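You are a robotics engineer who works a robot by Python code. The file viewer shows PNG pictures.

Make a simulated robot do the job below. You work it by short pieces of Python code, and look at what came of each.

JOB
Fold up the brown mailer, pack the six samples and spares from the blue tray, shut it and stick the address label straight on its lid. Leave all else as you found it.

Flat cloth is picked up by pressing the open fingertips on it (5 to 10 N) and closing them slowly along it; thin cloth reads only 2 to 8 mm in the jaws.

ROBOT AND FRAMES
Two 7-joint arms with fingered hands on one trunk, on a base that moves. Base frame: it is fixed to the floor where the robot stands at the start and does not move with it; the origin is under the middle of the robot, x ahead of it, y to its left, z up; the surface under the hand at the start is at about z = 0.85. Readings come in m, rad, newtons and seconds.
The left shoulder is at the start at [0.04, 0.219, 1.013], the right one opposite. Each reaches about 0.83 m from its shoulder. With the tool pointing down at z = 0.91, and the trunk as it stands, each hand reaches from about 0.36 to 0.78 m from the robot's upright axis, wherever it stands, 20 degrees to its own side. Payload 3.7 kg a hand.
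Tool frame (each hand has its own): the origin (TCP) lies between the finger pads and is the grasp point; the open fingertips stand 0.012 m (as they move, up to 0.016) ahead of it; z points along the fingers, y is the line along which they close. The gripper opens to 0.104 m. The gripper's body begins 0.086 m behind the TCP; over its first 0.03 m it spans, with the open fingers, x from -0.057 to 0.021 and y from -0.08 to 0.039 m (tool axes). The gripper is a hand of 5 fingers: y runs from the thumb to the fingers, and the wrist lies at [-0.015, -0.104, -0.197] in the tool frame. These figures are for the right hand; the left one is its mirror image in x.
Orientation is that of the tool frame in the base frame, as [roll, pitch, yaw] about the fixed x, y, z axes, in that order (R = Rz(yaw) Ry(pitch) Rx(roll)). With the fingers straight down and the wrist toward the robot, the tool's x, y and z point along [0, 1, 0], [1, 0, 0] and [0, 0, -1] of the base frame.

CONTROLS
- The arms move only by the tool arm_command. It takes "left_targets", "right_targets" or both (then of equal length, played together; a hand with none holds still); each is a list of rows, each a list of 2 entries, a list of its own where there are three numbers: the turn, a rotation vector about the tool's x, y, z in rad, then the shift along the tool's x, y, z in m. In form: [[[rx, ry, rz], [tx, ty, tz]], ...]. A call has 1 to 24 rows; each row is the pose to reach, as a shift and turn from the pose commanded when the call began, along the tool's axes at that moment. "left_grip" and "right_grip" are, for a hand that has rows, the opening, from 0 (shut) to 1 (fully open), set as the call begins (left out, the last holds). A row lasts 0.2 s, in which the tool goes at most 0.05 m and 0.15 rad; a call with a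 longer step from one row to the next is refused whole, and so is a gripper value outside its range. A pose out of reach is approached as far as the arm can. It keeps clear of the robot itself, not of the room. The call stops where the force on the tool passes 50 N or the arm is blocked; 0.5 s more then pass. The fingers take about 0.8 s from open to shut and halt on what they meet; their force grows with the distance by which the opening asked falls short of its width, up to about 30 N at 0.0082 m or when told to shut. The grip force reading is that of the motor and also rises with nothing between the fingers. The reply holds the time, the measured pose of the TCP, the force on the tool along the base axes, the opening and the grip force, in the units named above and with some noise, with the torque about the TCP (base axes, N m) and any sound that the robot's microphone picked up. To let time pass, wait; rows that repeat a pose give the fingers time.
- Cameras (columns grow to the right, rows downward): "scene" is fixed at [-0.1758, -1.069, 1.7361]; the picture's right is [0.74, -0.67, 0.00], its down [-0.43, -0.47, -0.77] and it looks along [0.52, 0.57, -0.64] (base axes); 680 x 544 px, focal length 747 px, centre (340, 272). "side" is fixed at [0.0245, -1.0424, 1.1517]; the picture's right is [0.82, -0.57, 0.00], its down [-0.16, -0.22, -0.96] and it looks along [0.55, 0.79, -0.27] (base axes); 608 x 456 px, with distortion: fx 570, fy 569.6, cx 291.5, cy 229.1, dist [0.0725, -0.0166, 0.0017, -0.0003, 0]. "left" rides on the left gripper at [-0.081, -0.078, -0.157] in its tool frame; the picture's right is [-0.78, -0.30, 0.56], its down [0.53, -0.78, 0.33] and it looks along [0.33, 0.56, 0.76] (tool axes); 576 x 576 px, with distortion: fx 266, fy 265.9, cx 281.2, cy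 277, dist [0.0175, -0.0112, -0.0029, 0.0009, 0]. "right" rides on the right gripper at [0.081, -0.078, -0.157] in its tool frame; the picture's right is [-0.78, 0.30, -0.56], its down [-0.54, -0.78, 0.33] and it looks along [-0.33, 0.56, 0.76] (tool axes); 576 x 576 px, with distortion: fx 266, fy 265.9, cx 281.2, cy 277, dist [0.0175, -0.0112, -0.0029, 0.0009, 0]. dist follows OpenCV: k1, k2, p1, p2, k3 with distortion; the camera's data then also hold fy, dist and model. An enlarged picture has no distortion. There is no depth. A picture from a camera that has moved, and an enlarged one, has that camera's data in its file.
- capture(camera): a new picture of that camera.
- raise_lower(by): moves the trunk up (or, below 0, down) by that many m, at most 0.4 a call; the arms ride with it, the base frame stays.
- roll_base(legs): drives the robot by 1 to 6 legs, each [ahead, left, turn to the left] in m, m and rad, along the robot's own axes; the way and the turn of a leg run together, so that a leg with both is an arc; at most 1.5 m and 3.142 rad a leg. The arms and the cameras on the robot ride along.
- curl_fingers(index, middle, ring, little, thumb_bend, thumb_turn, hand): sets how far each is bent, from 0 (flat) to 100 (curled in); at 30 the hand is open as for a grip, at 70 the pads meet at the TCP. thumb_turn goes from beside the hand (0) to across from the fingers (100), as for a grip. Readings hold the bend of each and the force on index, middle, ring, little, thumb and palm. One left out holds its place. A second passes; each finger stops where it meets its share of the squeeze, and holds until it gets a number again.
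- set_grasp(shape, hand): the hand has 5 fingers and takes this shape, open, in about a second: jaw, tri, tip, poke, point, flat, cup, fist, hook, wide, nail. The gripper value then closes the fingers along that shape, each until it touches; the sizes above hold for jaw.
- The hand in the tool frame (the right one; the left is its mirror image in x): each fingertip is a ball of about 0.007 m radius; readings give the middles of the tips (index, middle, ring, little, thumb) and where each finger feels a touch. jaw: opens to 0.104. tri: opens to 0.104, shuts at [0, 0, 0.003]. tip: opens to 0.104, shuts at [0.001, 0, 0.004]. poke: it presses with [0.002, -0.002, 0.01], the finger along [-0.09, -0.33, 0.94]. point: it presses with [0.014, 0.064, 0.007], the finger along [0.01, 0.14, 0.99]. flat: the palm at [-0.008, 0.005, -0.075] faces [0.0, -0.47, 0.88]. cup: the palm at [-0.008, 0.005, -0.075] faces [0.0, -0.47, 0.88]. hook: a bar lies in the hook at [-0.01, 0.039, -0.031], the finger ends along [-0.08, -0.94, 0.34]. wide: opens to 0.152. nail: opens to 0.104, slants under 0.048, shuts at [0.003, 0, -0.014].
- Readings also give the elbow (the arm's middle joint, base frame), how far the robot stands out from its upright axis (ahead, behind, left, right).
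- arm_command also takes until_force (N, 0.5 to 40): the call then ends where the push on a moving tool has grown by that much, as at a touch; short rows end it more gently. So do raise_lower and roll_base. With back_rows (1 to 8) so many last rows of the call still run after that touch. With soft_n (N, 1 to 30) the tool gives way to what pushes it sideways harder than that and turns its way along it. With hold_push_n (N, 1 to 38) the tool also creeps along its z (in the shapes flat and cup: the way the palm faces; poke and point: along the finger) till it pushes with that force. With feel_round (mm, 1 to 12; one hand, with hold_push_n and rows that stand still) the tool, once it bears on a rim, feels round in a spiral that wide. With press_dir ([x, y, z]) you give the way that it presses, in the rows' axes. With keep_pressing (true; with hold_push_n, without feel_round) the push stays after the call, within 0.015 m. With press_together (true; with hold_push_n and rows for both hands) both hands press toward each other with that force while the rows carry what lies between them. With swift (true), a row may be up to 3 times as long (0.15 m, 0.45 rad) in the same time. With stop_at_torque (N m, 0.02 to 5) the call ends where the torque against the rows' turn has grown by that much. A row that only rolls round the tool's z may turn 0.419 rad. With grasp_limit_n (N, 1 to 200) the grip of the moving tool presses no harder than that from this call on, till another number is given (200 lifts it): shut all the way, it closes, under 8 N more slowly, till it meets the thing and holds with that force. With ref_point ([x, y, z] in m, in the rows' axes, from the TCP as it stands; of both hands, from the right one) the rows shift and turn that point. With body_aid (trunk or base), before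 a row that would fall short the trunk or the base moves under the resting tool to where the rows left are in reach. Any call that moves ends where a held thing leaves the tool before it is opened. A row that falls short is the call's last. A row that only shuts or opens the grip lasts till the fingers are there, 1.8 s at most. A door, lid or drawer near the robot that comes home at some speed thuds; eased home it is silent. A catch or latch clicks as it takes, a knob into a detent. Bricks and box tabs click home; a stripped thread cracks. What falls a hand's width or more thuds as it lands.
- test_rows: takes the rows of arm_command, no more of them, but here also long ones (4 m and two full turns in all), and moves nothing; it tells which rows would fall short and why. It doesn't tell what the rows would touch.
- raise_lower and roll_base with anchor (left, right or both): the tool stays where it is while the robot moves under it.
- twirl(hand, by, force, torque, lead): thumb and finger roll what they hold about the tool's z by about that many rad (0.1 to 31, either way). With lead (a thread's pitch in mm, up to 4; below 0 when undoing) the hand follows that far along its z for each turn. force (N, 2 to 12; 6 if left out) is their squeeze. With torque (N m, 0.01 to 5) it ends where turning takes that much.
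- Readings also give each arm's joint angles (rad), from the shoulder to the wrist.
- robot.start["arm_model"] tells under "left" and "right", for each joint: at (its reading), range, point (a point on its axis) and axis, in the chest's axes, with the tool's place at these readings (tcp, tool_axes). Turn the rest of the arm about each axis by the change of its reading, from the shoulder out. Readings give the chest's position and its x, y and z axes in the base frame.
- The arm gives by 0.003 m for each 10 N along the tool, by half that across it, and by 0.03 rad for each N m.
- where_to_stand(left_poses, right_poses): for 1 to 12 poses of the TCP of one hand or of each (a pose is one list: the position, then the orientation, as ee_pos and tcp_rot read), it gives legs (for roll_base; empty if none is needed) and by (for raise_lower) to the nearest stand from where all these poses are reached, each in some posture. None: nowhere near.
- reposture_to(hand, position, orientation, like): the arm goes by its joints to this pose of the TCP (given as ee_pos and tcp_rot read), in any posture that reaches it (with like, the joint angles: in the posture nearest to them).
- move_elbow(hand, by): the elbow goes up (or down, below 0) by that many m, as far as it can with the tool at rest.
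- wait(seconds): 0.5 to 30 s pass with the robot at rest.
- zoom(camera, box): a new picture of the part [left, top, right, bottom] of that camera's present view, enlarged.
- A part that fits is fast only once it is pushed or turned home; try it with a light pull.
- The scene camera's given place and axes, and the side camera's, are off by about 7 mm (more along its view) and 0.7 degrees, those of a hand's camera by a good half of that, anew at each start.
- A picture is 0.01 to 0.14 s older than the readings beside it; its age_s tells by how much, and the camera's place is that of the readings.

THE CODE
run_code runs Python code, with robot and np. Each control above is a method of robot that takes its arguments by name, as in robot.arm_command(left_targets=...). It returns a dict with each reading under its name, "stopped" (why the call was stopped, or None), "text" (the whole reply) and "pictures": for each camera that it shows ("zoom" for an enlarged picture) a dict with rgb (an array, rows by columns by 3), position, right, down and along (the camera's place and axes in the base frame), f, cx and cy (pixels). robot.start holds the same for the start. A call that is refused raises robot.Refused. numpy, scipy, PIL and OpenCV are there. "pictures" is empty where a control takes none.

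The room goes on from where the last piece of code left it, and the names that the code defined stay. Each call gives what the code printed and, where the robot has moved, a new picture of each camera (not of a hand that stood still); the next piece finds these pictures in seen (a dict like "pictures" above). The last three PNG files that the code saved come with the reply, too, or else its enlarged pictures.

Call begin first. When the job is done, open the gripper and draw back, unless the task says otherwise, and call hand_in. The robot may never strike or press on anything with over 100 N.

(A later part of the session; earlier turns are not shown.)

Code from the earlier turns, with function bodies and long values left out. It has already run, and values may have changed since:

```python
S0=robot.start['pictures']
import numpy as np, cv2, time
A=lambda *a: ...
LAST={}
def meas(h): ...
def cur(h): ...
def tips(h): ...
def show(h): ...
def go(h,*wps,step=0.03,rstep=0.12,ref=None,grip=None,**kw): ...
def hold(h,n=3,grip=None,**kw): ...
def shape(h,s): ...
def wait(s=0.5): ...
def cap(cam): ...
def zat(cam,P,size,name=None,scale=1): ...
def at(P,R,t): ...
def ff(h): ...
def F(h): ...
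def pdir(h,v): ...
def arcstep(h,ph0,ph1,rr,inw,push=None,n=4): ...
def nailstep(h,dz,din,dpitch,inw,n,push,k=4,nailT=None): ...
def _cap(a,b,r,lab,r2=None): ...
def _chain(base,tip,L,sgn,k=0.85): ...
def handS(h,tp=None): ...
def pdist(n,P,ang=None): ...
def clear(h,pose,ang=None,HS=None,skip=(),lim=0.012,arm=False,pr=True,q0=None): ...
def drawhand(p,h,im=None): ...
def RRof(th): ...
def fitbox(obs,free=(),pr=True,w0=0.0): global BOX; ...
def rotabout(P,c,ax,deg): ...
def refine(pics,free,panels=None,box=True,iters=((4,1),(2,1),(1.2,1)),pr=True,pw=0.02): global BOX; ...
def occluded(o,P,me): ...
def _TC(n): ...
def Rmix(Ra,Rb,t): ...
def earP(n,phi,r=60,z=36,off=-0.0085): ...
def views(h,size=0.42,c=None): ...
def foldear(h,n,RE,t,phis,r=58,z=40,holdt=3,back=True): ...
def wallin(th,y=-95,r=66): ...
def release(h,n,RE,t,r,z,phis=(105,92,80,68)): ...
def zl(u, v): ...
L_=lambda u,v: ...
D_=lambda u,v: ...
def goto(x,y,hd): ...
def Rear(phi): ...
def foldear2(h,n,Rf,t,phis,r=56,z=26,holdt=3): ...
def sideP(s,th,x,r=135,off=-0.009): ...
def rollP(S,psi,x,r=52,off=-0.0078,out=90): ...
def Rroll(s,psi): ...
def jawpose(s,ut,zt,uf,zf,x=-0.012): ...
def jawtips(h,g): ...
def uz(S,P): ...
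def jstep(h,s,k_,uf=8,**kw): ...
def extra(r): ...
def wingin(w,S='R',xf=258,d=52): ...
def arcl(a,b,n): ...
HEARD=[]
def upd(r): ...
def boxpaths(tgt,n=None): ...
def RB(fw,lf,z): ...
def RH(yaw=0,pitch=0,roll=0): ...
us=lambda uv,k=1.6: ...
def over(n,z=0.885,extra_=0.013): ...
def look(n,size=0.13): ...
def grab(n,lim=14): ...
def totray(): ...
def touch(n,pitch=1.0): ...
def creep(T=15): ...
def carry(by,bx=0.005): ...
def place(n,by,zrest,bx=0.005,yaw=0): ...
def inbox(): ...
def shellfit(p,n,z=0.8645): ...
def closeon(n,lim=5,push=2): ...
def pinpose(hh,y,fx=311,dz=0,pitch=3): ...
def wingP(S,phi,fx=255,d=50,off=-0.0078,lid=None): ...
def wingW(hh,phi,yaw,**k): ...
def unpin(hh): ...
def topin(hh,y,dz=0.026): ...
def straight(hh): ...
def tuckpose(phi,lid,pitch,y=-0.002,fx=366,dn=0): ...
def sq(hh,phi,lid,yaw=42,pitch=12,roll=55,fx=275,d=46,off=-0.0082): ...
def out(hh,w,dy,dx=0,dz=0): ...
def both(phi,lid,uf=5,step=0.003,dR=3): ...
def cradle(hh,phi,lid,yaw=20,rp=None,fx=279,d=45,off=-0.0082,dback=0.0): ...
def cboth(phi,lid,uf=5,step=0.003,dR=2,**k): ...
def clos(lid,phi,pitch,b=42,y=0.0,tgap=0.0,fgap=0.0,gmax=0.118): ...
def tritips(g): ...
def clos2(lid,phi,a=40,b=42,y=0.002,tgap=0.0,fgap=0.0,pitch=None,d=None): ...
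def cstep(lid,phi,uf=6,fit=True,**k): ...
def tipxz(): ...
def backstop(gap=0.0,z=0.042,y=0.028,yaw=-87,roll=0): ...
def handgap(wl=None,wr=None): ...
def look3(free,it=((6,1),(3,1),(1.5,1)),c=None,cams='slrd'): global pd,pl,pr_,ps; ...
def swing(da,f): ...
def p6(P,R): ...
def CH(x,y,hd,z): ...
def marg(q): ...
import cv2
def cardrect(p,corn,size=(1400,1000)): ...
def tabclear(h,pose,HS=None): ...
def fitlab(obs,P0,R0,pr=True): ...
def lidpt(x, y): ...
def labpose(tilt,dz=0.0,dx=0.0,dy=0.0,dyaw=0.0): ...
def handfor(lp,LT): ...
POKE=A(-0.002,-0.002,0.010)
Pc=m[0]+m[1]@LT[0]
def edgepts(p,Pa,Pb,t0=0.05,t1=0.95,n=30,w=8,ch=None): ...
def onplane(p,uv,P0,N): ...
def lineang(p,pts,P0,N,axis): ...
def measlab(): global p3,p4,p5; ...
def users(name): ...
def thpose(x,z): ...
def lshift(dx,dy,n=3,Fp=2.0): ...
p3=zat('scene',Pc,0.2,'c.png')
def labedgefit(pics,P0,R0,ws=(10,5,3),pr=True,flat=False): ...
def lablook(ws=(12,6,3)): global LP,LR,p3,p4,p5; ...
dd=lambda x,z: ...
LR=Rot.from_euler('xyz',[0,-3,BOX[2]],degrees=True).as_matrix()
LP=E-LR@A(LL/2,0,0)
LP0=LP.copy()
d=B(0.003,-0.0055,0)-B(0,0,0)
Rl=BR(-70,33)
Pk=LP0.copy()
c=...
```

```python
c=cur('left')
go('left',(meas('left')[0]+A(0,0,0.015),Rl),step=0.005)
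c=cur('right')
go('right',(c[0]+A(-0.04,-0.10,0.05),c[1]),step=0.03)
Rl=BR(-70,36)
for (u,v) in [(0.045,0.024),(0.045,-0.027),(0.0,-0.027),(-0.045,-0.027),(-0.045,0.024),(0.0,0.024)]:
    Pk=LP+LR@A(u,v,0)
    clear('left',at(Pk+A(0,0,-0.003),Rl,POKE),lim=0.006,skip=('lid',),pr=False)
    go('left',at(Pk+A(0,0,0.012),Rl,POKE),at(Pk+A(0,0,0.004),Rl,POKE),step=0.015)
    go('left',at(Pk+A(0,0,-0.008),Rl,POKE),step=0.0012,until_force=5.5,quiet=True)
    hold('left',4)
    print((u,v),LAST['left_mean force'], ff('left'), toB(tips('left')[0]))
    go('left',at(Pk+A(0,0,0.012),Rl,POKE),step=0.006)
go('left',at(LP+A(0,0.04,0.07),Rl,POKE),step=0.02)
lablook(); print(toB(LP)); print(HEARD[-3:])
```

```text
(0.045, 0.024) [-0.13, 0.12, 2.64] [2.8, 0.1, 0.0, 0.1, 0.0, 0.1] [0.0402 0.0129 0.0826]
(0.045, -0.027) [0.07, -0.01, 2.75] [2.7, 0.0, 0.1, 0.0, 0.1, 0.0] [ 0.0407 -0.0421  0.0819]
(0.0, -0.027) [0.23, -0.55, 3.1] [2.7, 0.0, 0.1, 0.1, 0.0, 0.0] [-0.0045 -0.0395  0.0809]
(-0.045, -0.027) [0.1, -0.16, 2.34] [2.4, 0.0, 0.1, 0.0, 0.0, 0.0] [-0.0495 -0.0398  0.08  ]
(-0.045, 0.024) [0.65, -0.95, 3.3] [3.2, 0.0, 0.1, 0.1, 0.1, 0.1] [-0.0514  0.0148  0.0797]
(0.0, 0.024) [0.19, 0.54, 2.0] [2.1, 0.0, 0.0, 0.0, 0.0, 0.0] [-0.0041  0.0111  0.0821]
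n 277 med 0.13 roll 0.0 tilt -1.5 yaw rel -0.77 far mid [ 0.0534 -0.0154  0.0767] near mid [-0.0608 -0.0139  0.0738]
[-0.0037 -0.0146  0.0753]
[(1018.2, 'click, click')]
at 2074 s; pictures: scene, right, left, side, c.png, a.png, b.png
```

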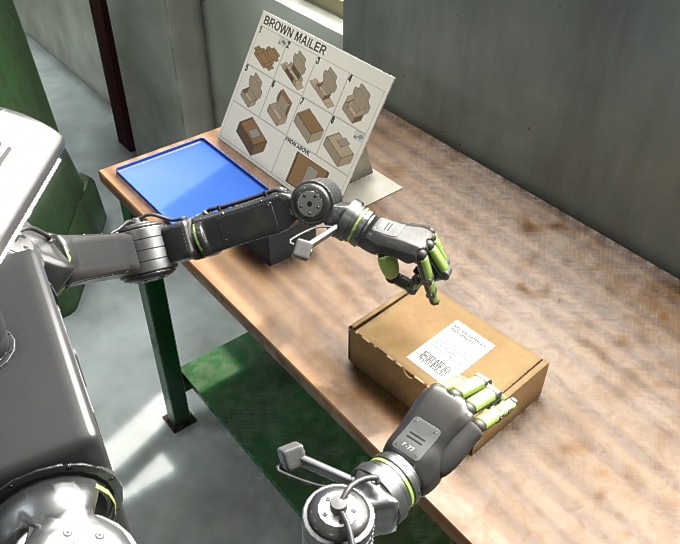

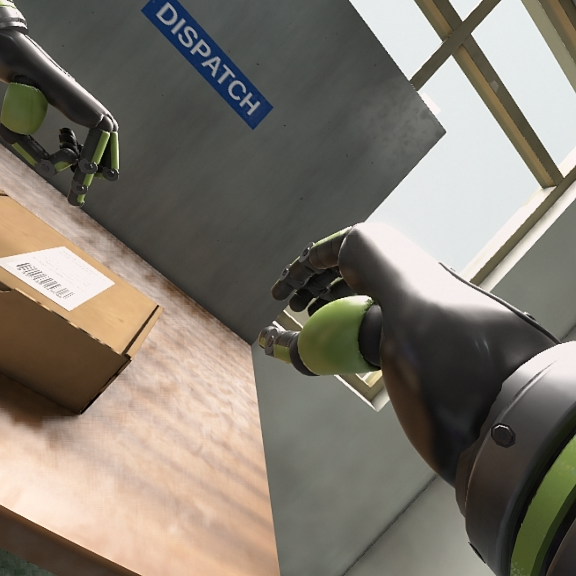

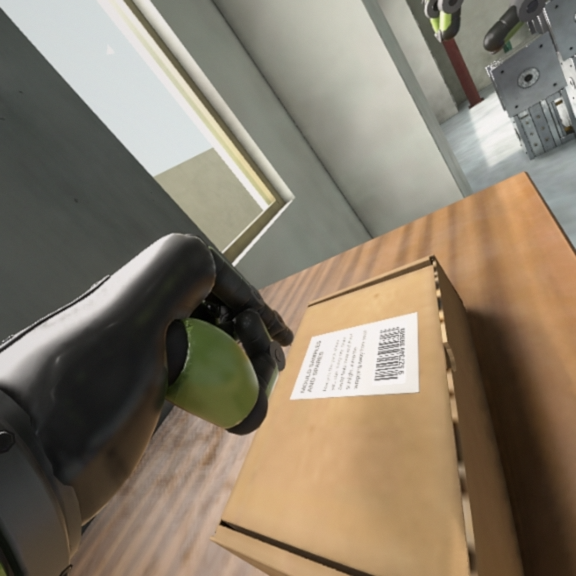

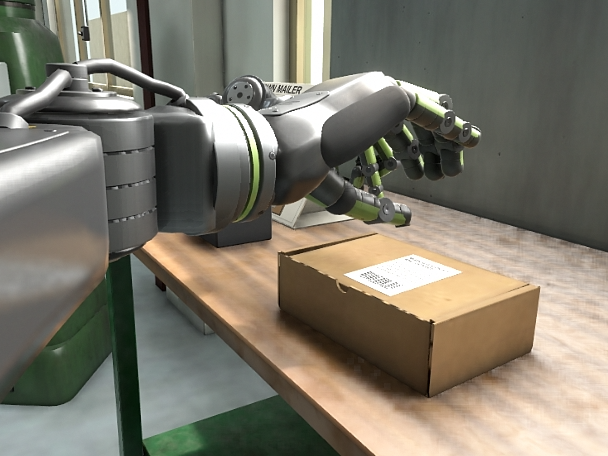

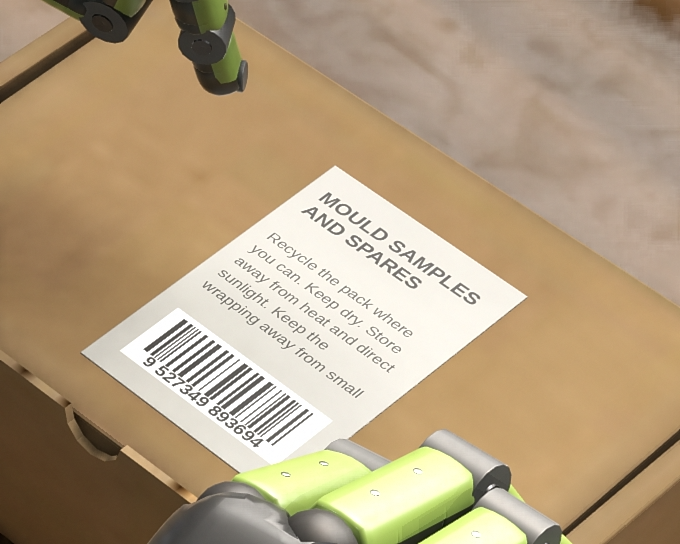

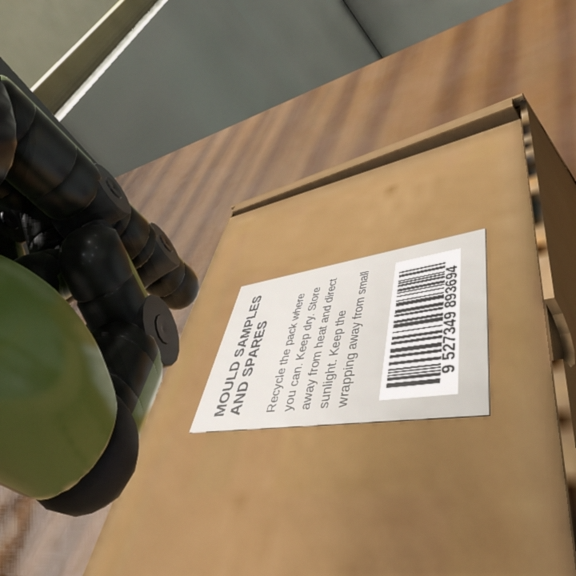

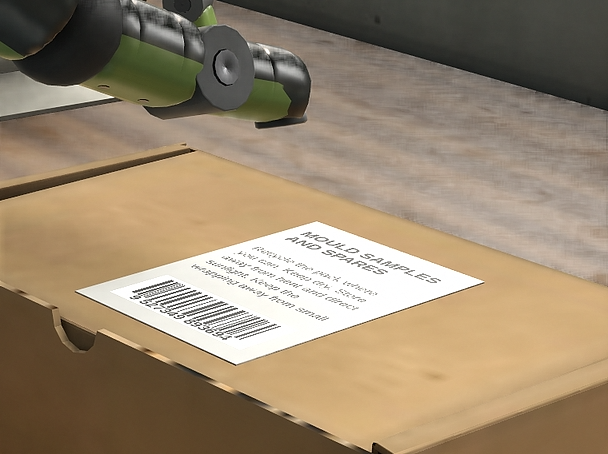

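```python
Rl=BR(-70,30)
pdv=list(map(float,Rl.T@A(0,0,-1)))
pref=zat('scene',Pc,0.2)
for (u,v,Fp) in [(0.043,0.02,7),(0.043,-0.029,7),(-0.041,-0.029,7),(-0.041,0.02,7),(0.0,-0.003,12)]:
    Pk=LP+LR@A(u,v,0)
    go('left',at(Pk+A(0,0,0.014),Rl,POKE),at(Pk+A(0,0,0.003),Rl,POKE),step=0.015)
    go('left',at(Pk+A(0,0,-0.008),Rl,POKE),step=0.002,until_force=4,quiet=True)
    hold('left',8,hold_push_n=Fp,press_dir=pdv)
    print((u,v),LAST['left_mean force'], ff('left'), toB(tips('left')[0]))
    go('left',(meas('left')[0]+A(0,0,0.018),Rl),step=0.006)
go('left',at(LP+A(0,0.04,0.07),Rl,POKE),step=0.02)
lablook(); print(toB(LP)); print(HEARD[-3:])
```

```text
(0.043, 0.02) [-0.65, 0.96, 5.84] [8.5, 0.0, 0.0, 0.0, 0.0, 0.0] [0.0393 0.0058 0.0807]
(0.043, -0.029) [-0.56, 0.84, 5.95] [6.6, 0.0, 0.0, 0.0, 0.0, 0.1] [ 0.0382 -0.0435  0.0819]
(-0.041, -0.029) [-0.7, 0.77, 5.44] [7.9, 0.0, 0.0, 0.1, 0.0, 0.0] [-0.0451 -0.0455  0.0798]
(-0.041, 0.02) [-0.42, 1.07, 5.86] [7.0, 0.0, 0.1, 0.0, 0.0, 0.0] [-0.0421  0.0073  0.0802]
(0.0, -0.003) [-2.52, 2.4, 9.8] [11.4, 0.0, 0.1, 0.1, 0.1, 0.1] [-0.0043 -0.0164  0.0801]
n 278 med 0.25 roll 0.0 tilt -1.5 yaw rel -0.70 far mid [ 0.0532 -0.016   0.0772] near mid [-0.0611 -0.0146  0.0741]
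[-0.0039 -0.0153  0.0757]
[(1018.2, 'click, click')]
at 2106 s; pictures: scene, left, side, c.png, a.png, b.png
```

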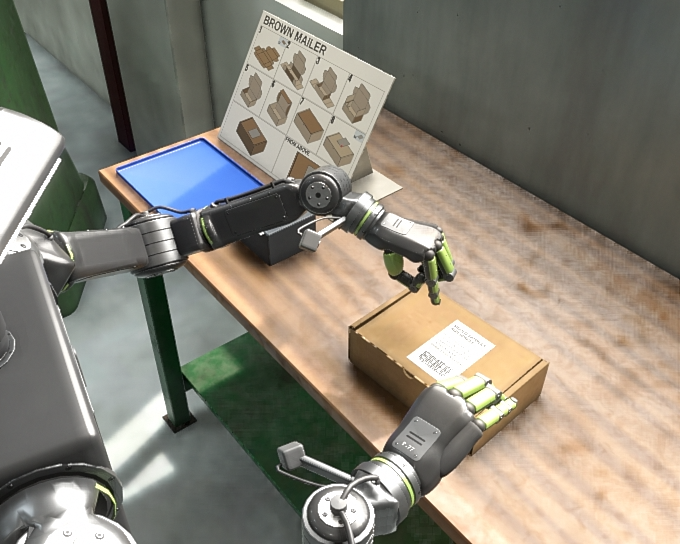

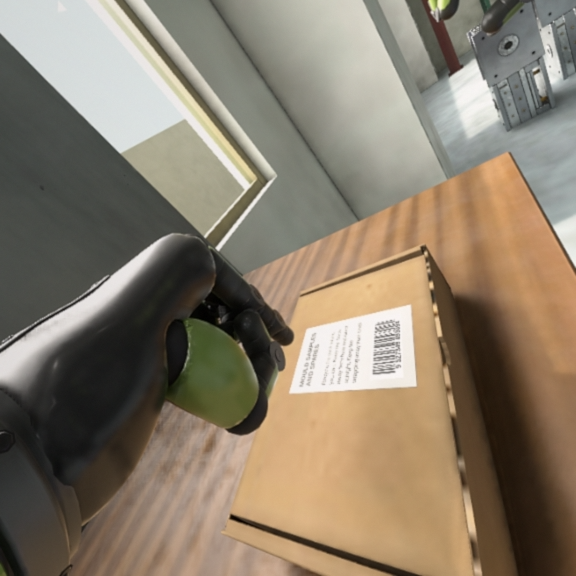

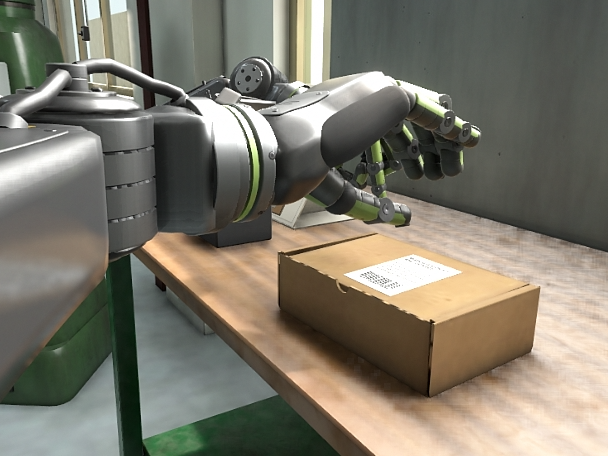

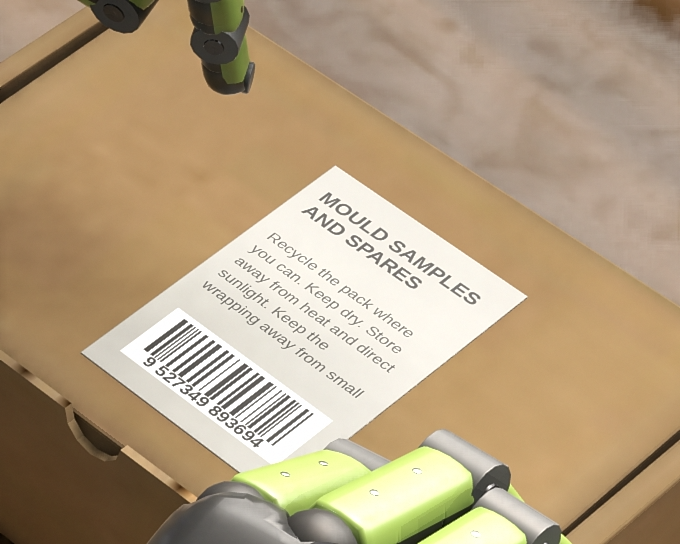

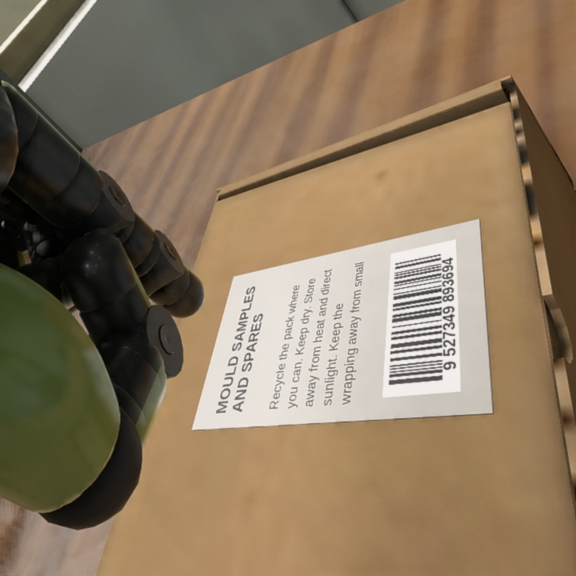

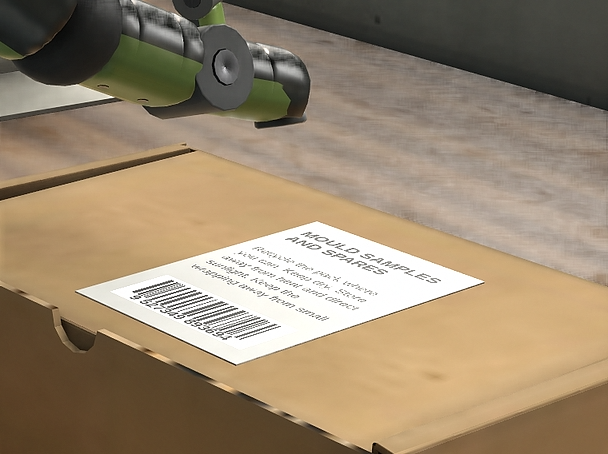

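```python
Rl=BR(-70,39)
pdv=list(map(float,Rl.T@A(0,0,-1)))
Pk=LP+LR@A(-0.02,0,0)
go('left',at(Pk+A(0,0,0.014),Rl,POKE),at(Pk+A(0,0,0.003),Rl,POKE),step=0.015)
go('left',at(Pk+A(0,0,-0.008),Rl,POKE),step=0.001,until_force=2,quiet=True)
for k in range(3):
    c=cur('left')
    go('left',(c[0]+LR@A(0.005,0,0),c[1]),step=0.0015,hold_push_n=2,press_dir=pdv)
    print(F('left'), ff('left')[0], toB(tips('left')[0]))
go('left',(meas('left')[0]+A(0,0,0.018),Rl),step=0.006)
go('left',at(LP+A(0,0.04,0.07),BR(-70,30),POKE),step=0.02)
lablook(); print(toB(LP))
a=pref['rgb'].astype(np.float32).mean(2)[150:420,180:560]; b=p3['rgb'].astype(np.float32).mean(2)[150:420,180:560]
print('shift px (3.4 px/mm)',cv2.phaseCorrelate(a,b))
```

```text
[-1.5 -0.9  3.2] 2.8 [-0.0207 -0.0135  0.0803]
[-0.4  0.6  2.3] 2.6 [-0.0151 -0.0131  0.0801]
[-0.4 -1.4  1.3] 2.0 [-0.0098 -0.0132  0.0822]
n 277 med 0.15 roll 0.0 tilt -1.5 yaw rel -0.81 far mid [ 0.0536 -0.0147  0.0761] near mid [-0.0607 -0.013   0.0732]
[-0.0036 -0.0139  0.0747]
shift px (3.4 px/mm) ((0.0943004831819394, 0.045632706392808586), 0.9948700096872117)
at 2116 s; pictures: scene, side, c.png, a.png, b.png
```

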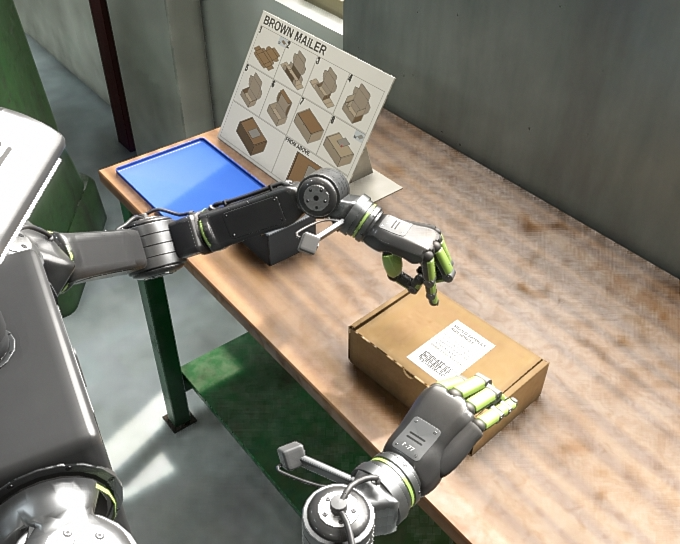

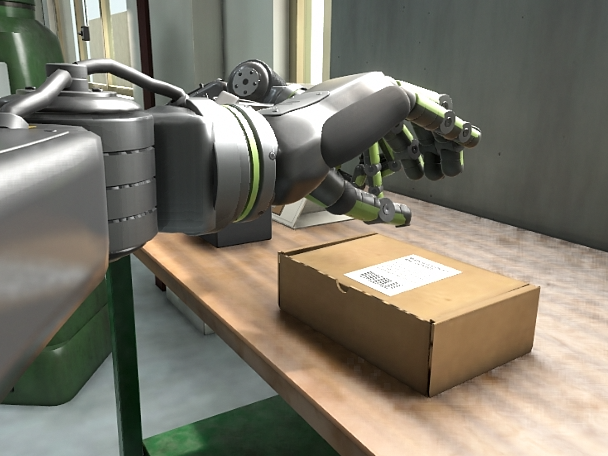

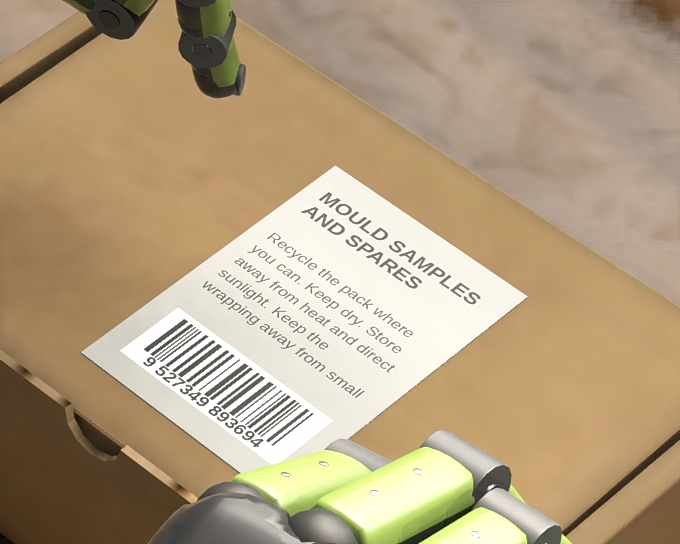

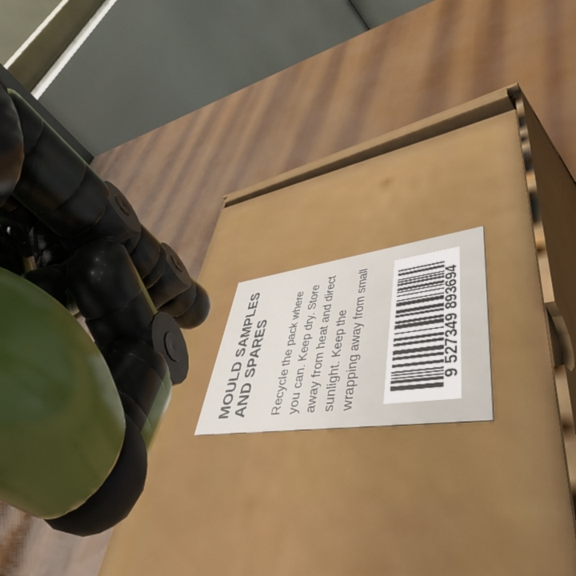

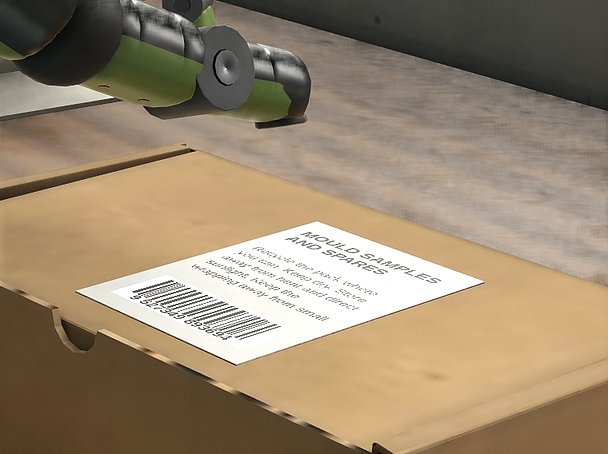

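```python
go('left',(B(-0.03,0.20,0.22),BR(-55,25)),step=0.03)
shape('left','jaw'); hold('left',2,grip=1.0)
c=cur('right'); go('right',(c[0]+A(0,0,0.05),c[1]),step=0.03)
shape('right','jaw'); hold('right',2,grip=1.0)
goto(-0.30,-0.45,-5)
goto(-0.30,-0.1,0)
wait(20)
show('left'); show('right'); print(LAST['robot x, y, heading'], HEARD[-2:])
ps=cap('scene')
save(np.hstack([S0['scene']['rgb'],ps['rgb']]),'cmp.png',1.2)
psb=zat('scene',B(0,0,0.06),0.36); pdb=zat('side',B(0,0,0.06),0.36,'side_box.png')
LP,LR=labedgefit([psb,pdb],LP,LR,(6,3)); print(toB(LP))
orthoB(psb,(-0.11,0.11),(-0.15,0.15),0.075,res=0.0003,name='top.png')
```

```text
base [-0.3, -0.4481, -0.094] None 
base [-0.3008, -0.0948, 0.0] None 
left p [0.2179 0.1421 1.0681] rpy [154.8  -0.3  50.9] F [0.4, 0.4, -0.5] gap 0.0975 ff [0.0, 0.1, 0.0, 0.0, 0.0, 0.1] q [ 0.76  1.05 -0.38  1.94  1.43 -1.01 -0.1 ]
right p [ 0.1747 -0.2568  1.1148] rpy [128.6   7.5 107.8] F [-0.2, -0.2, 1.2] gap 0.0982 ff [0.0, 0.0, 0.0, 0.0, 0.0, 0.0] q [ 1.33  1.22 -1.34  2.51  0.03 -0.98  1.34]
[-0.3008, -0.0949, 0.0] [(1018.2, 'click, click')]
n 180 med 0.12 roll -0.0 tilt -1.5 yaw rel -0.71 far mid [ 0.0532 -0.0151  0.077 ] near mid [-0.0611 -0.0137  0.0739]
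[-0.0039 -0.0144  0.0754]
at 2151 s; pictures: scene, right, left, side, cmp.png, side_box.png, top.png
```

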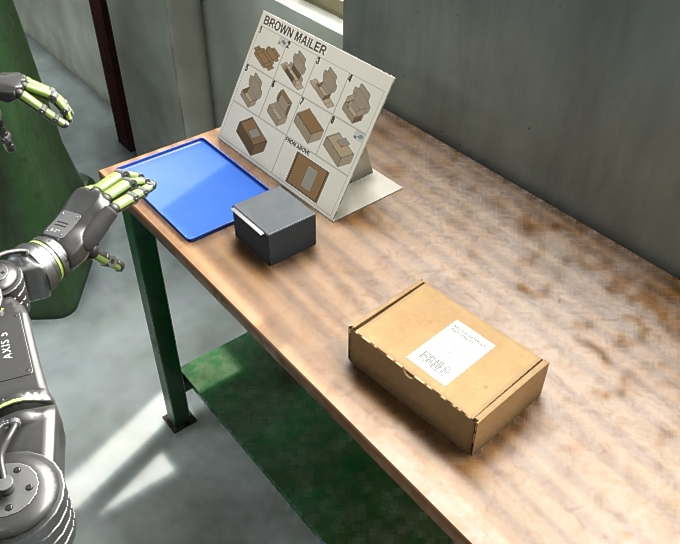

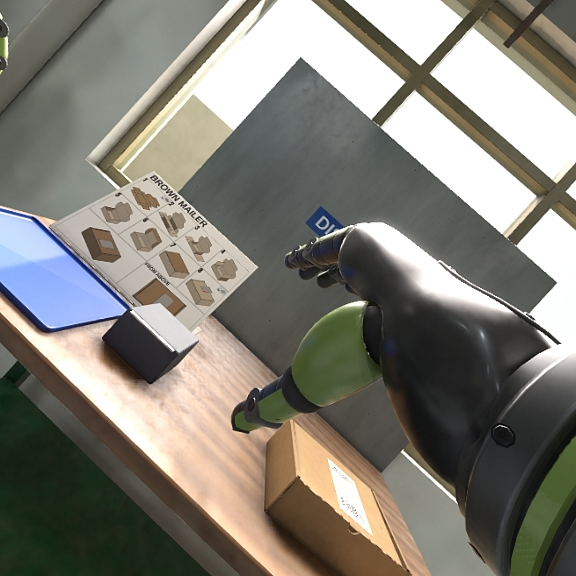

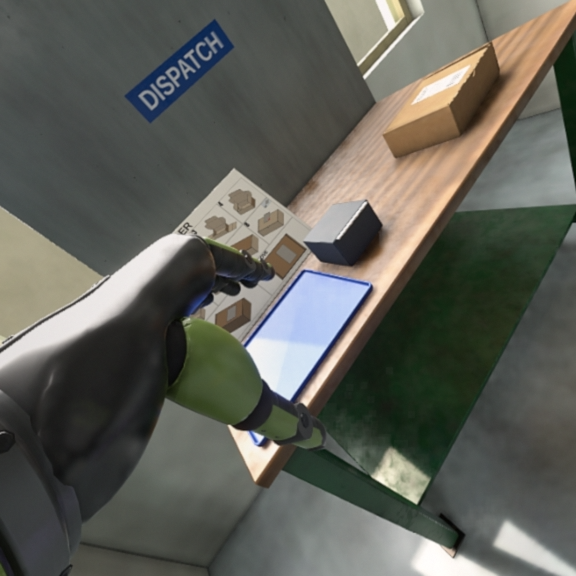

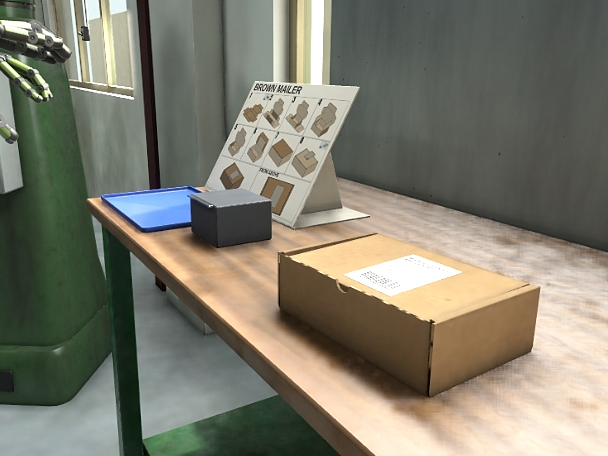

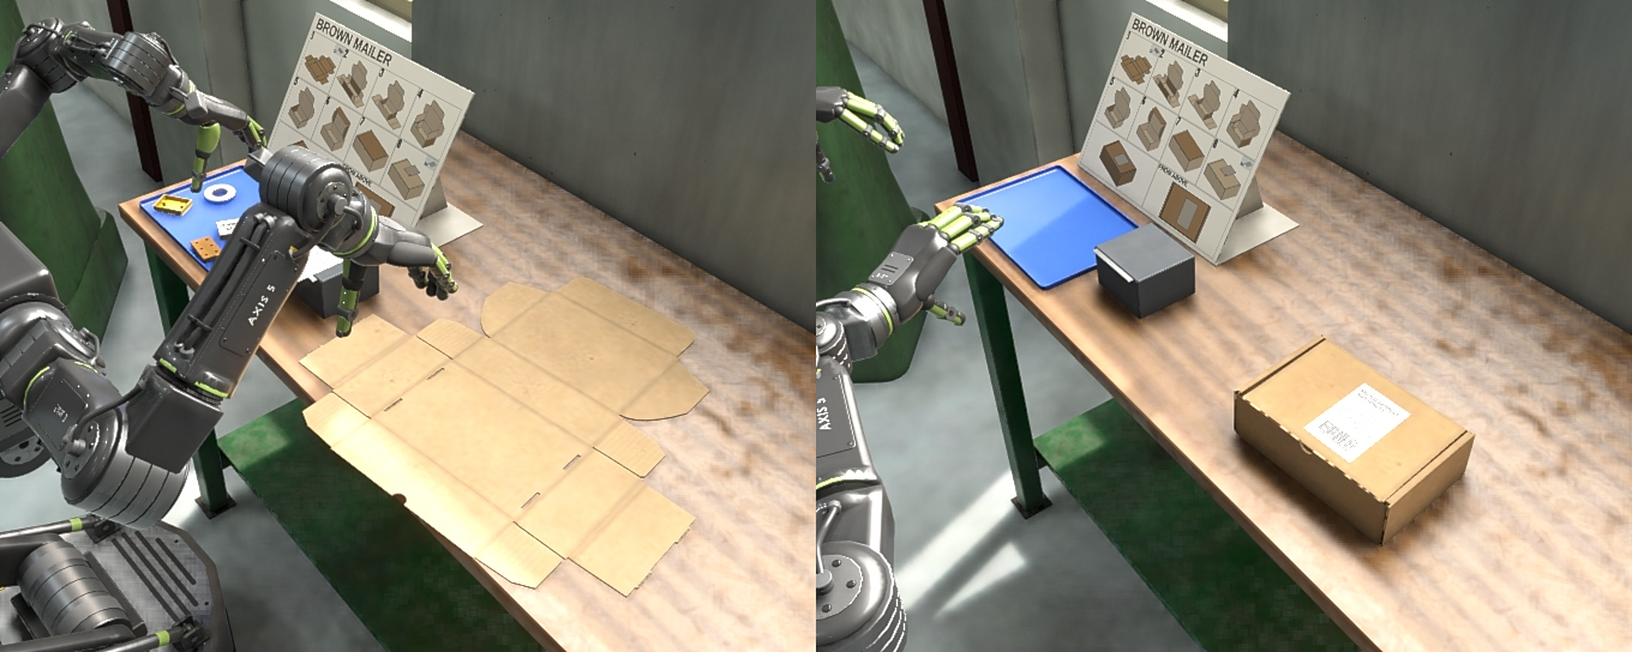

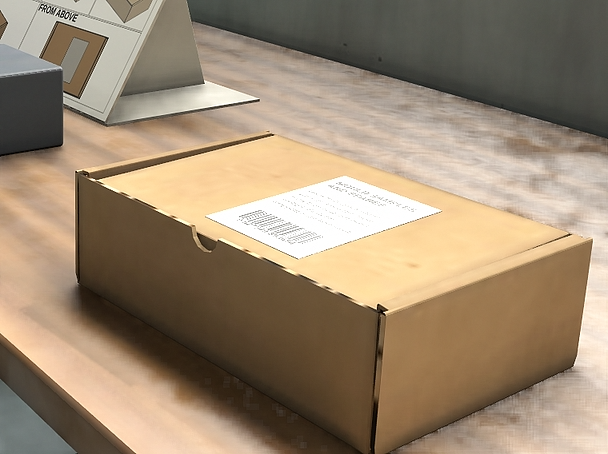

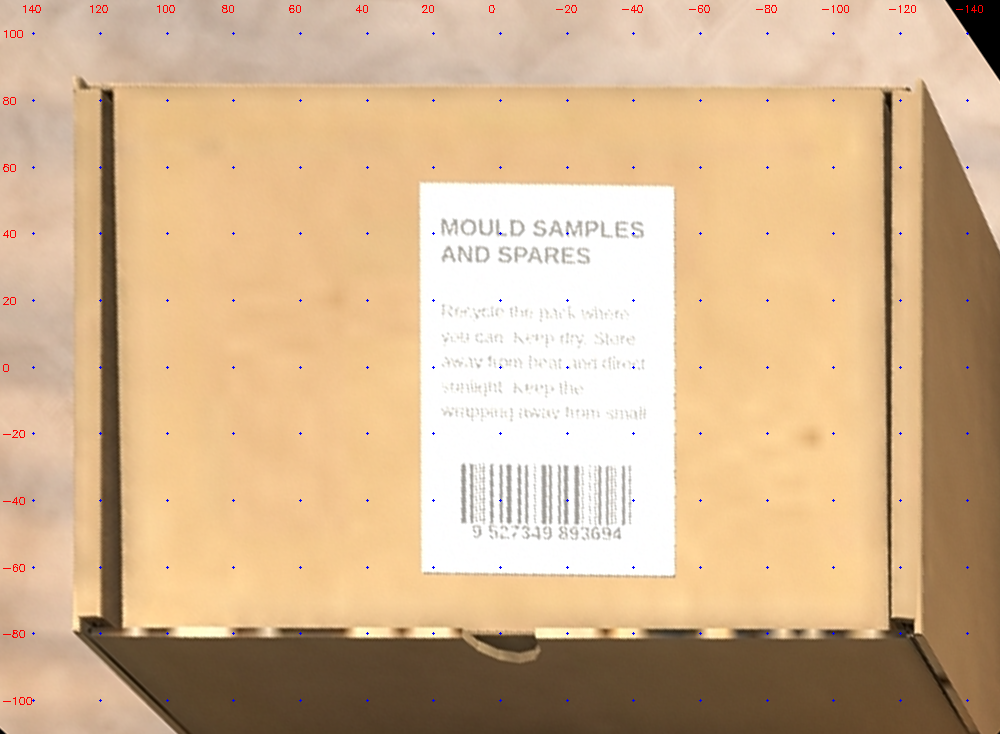

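Request:
hand_in()

```text
Handed in.
```

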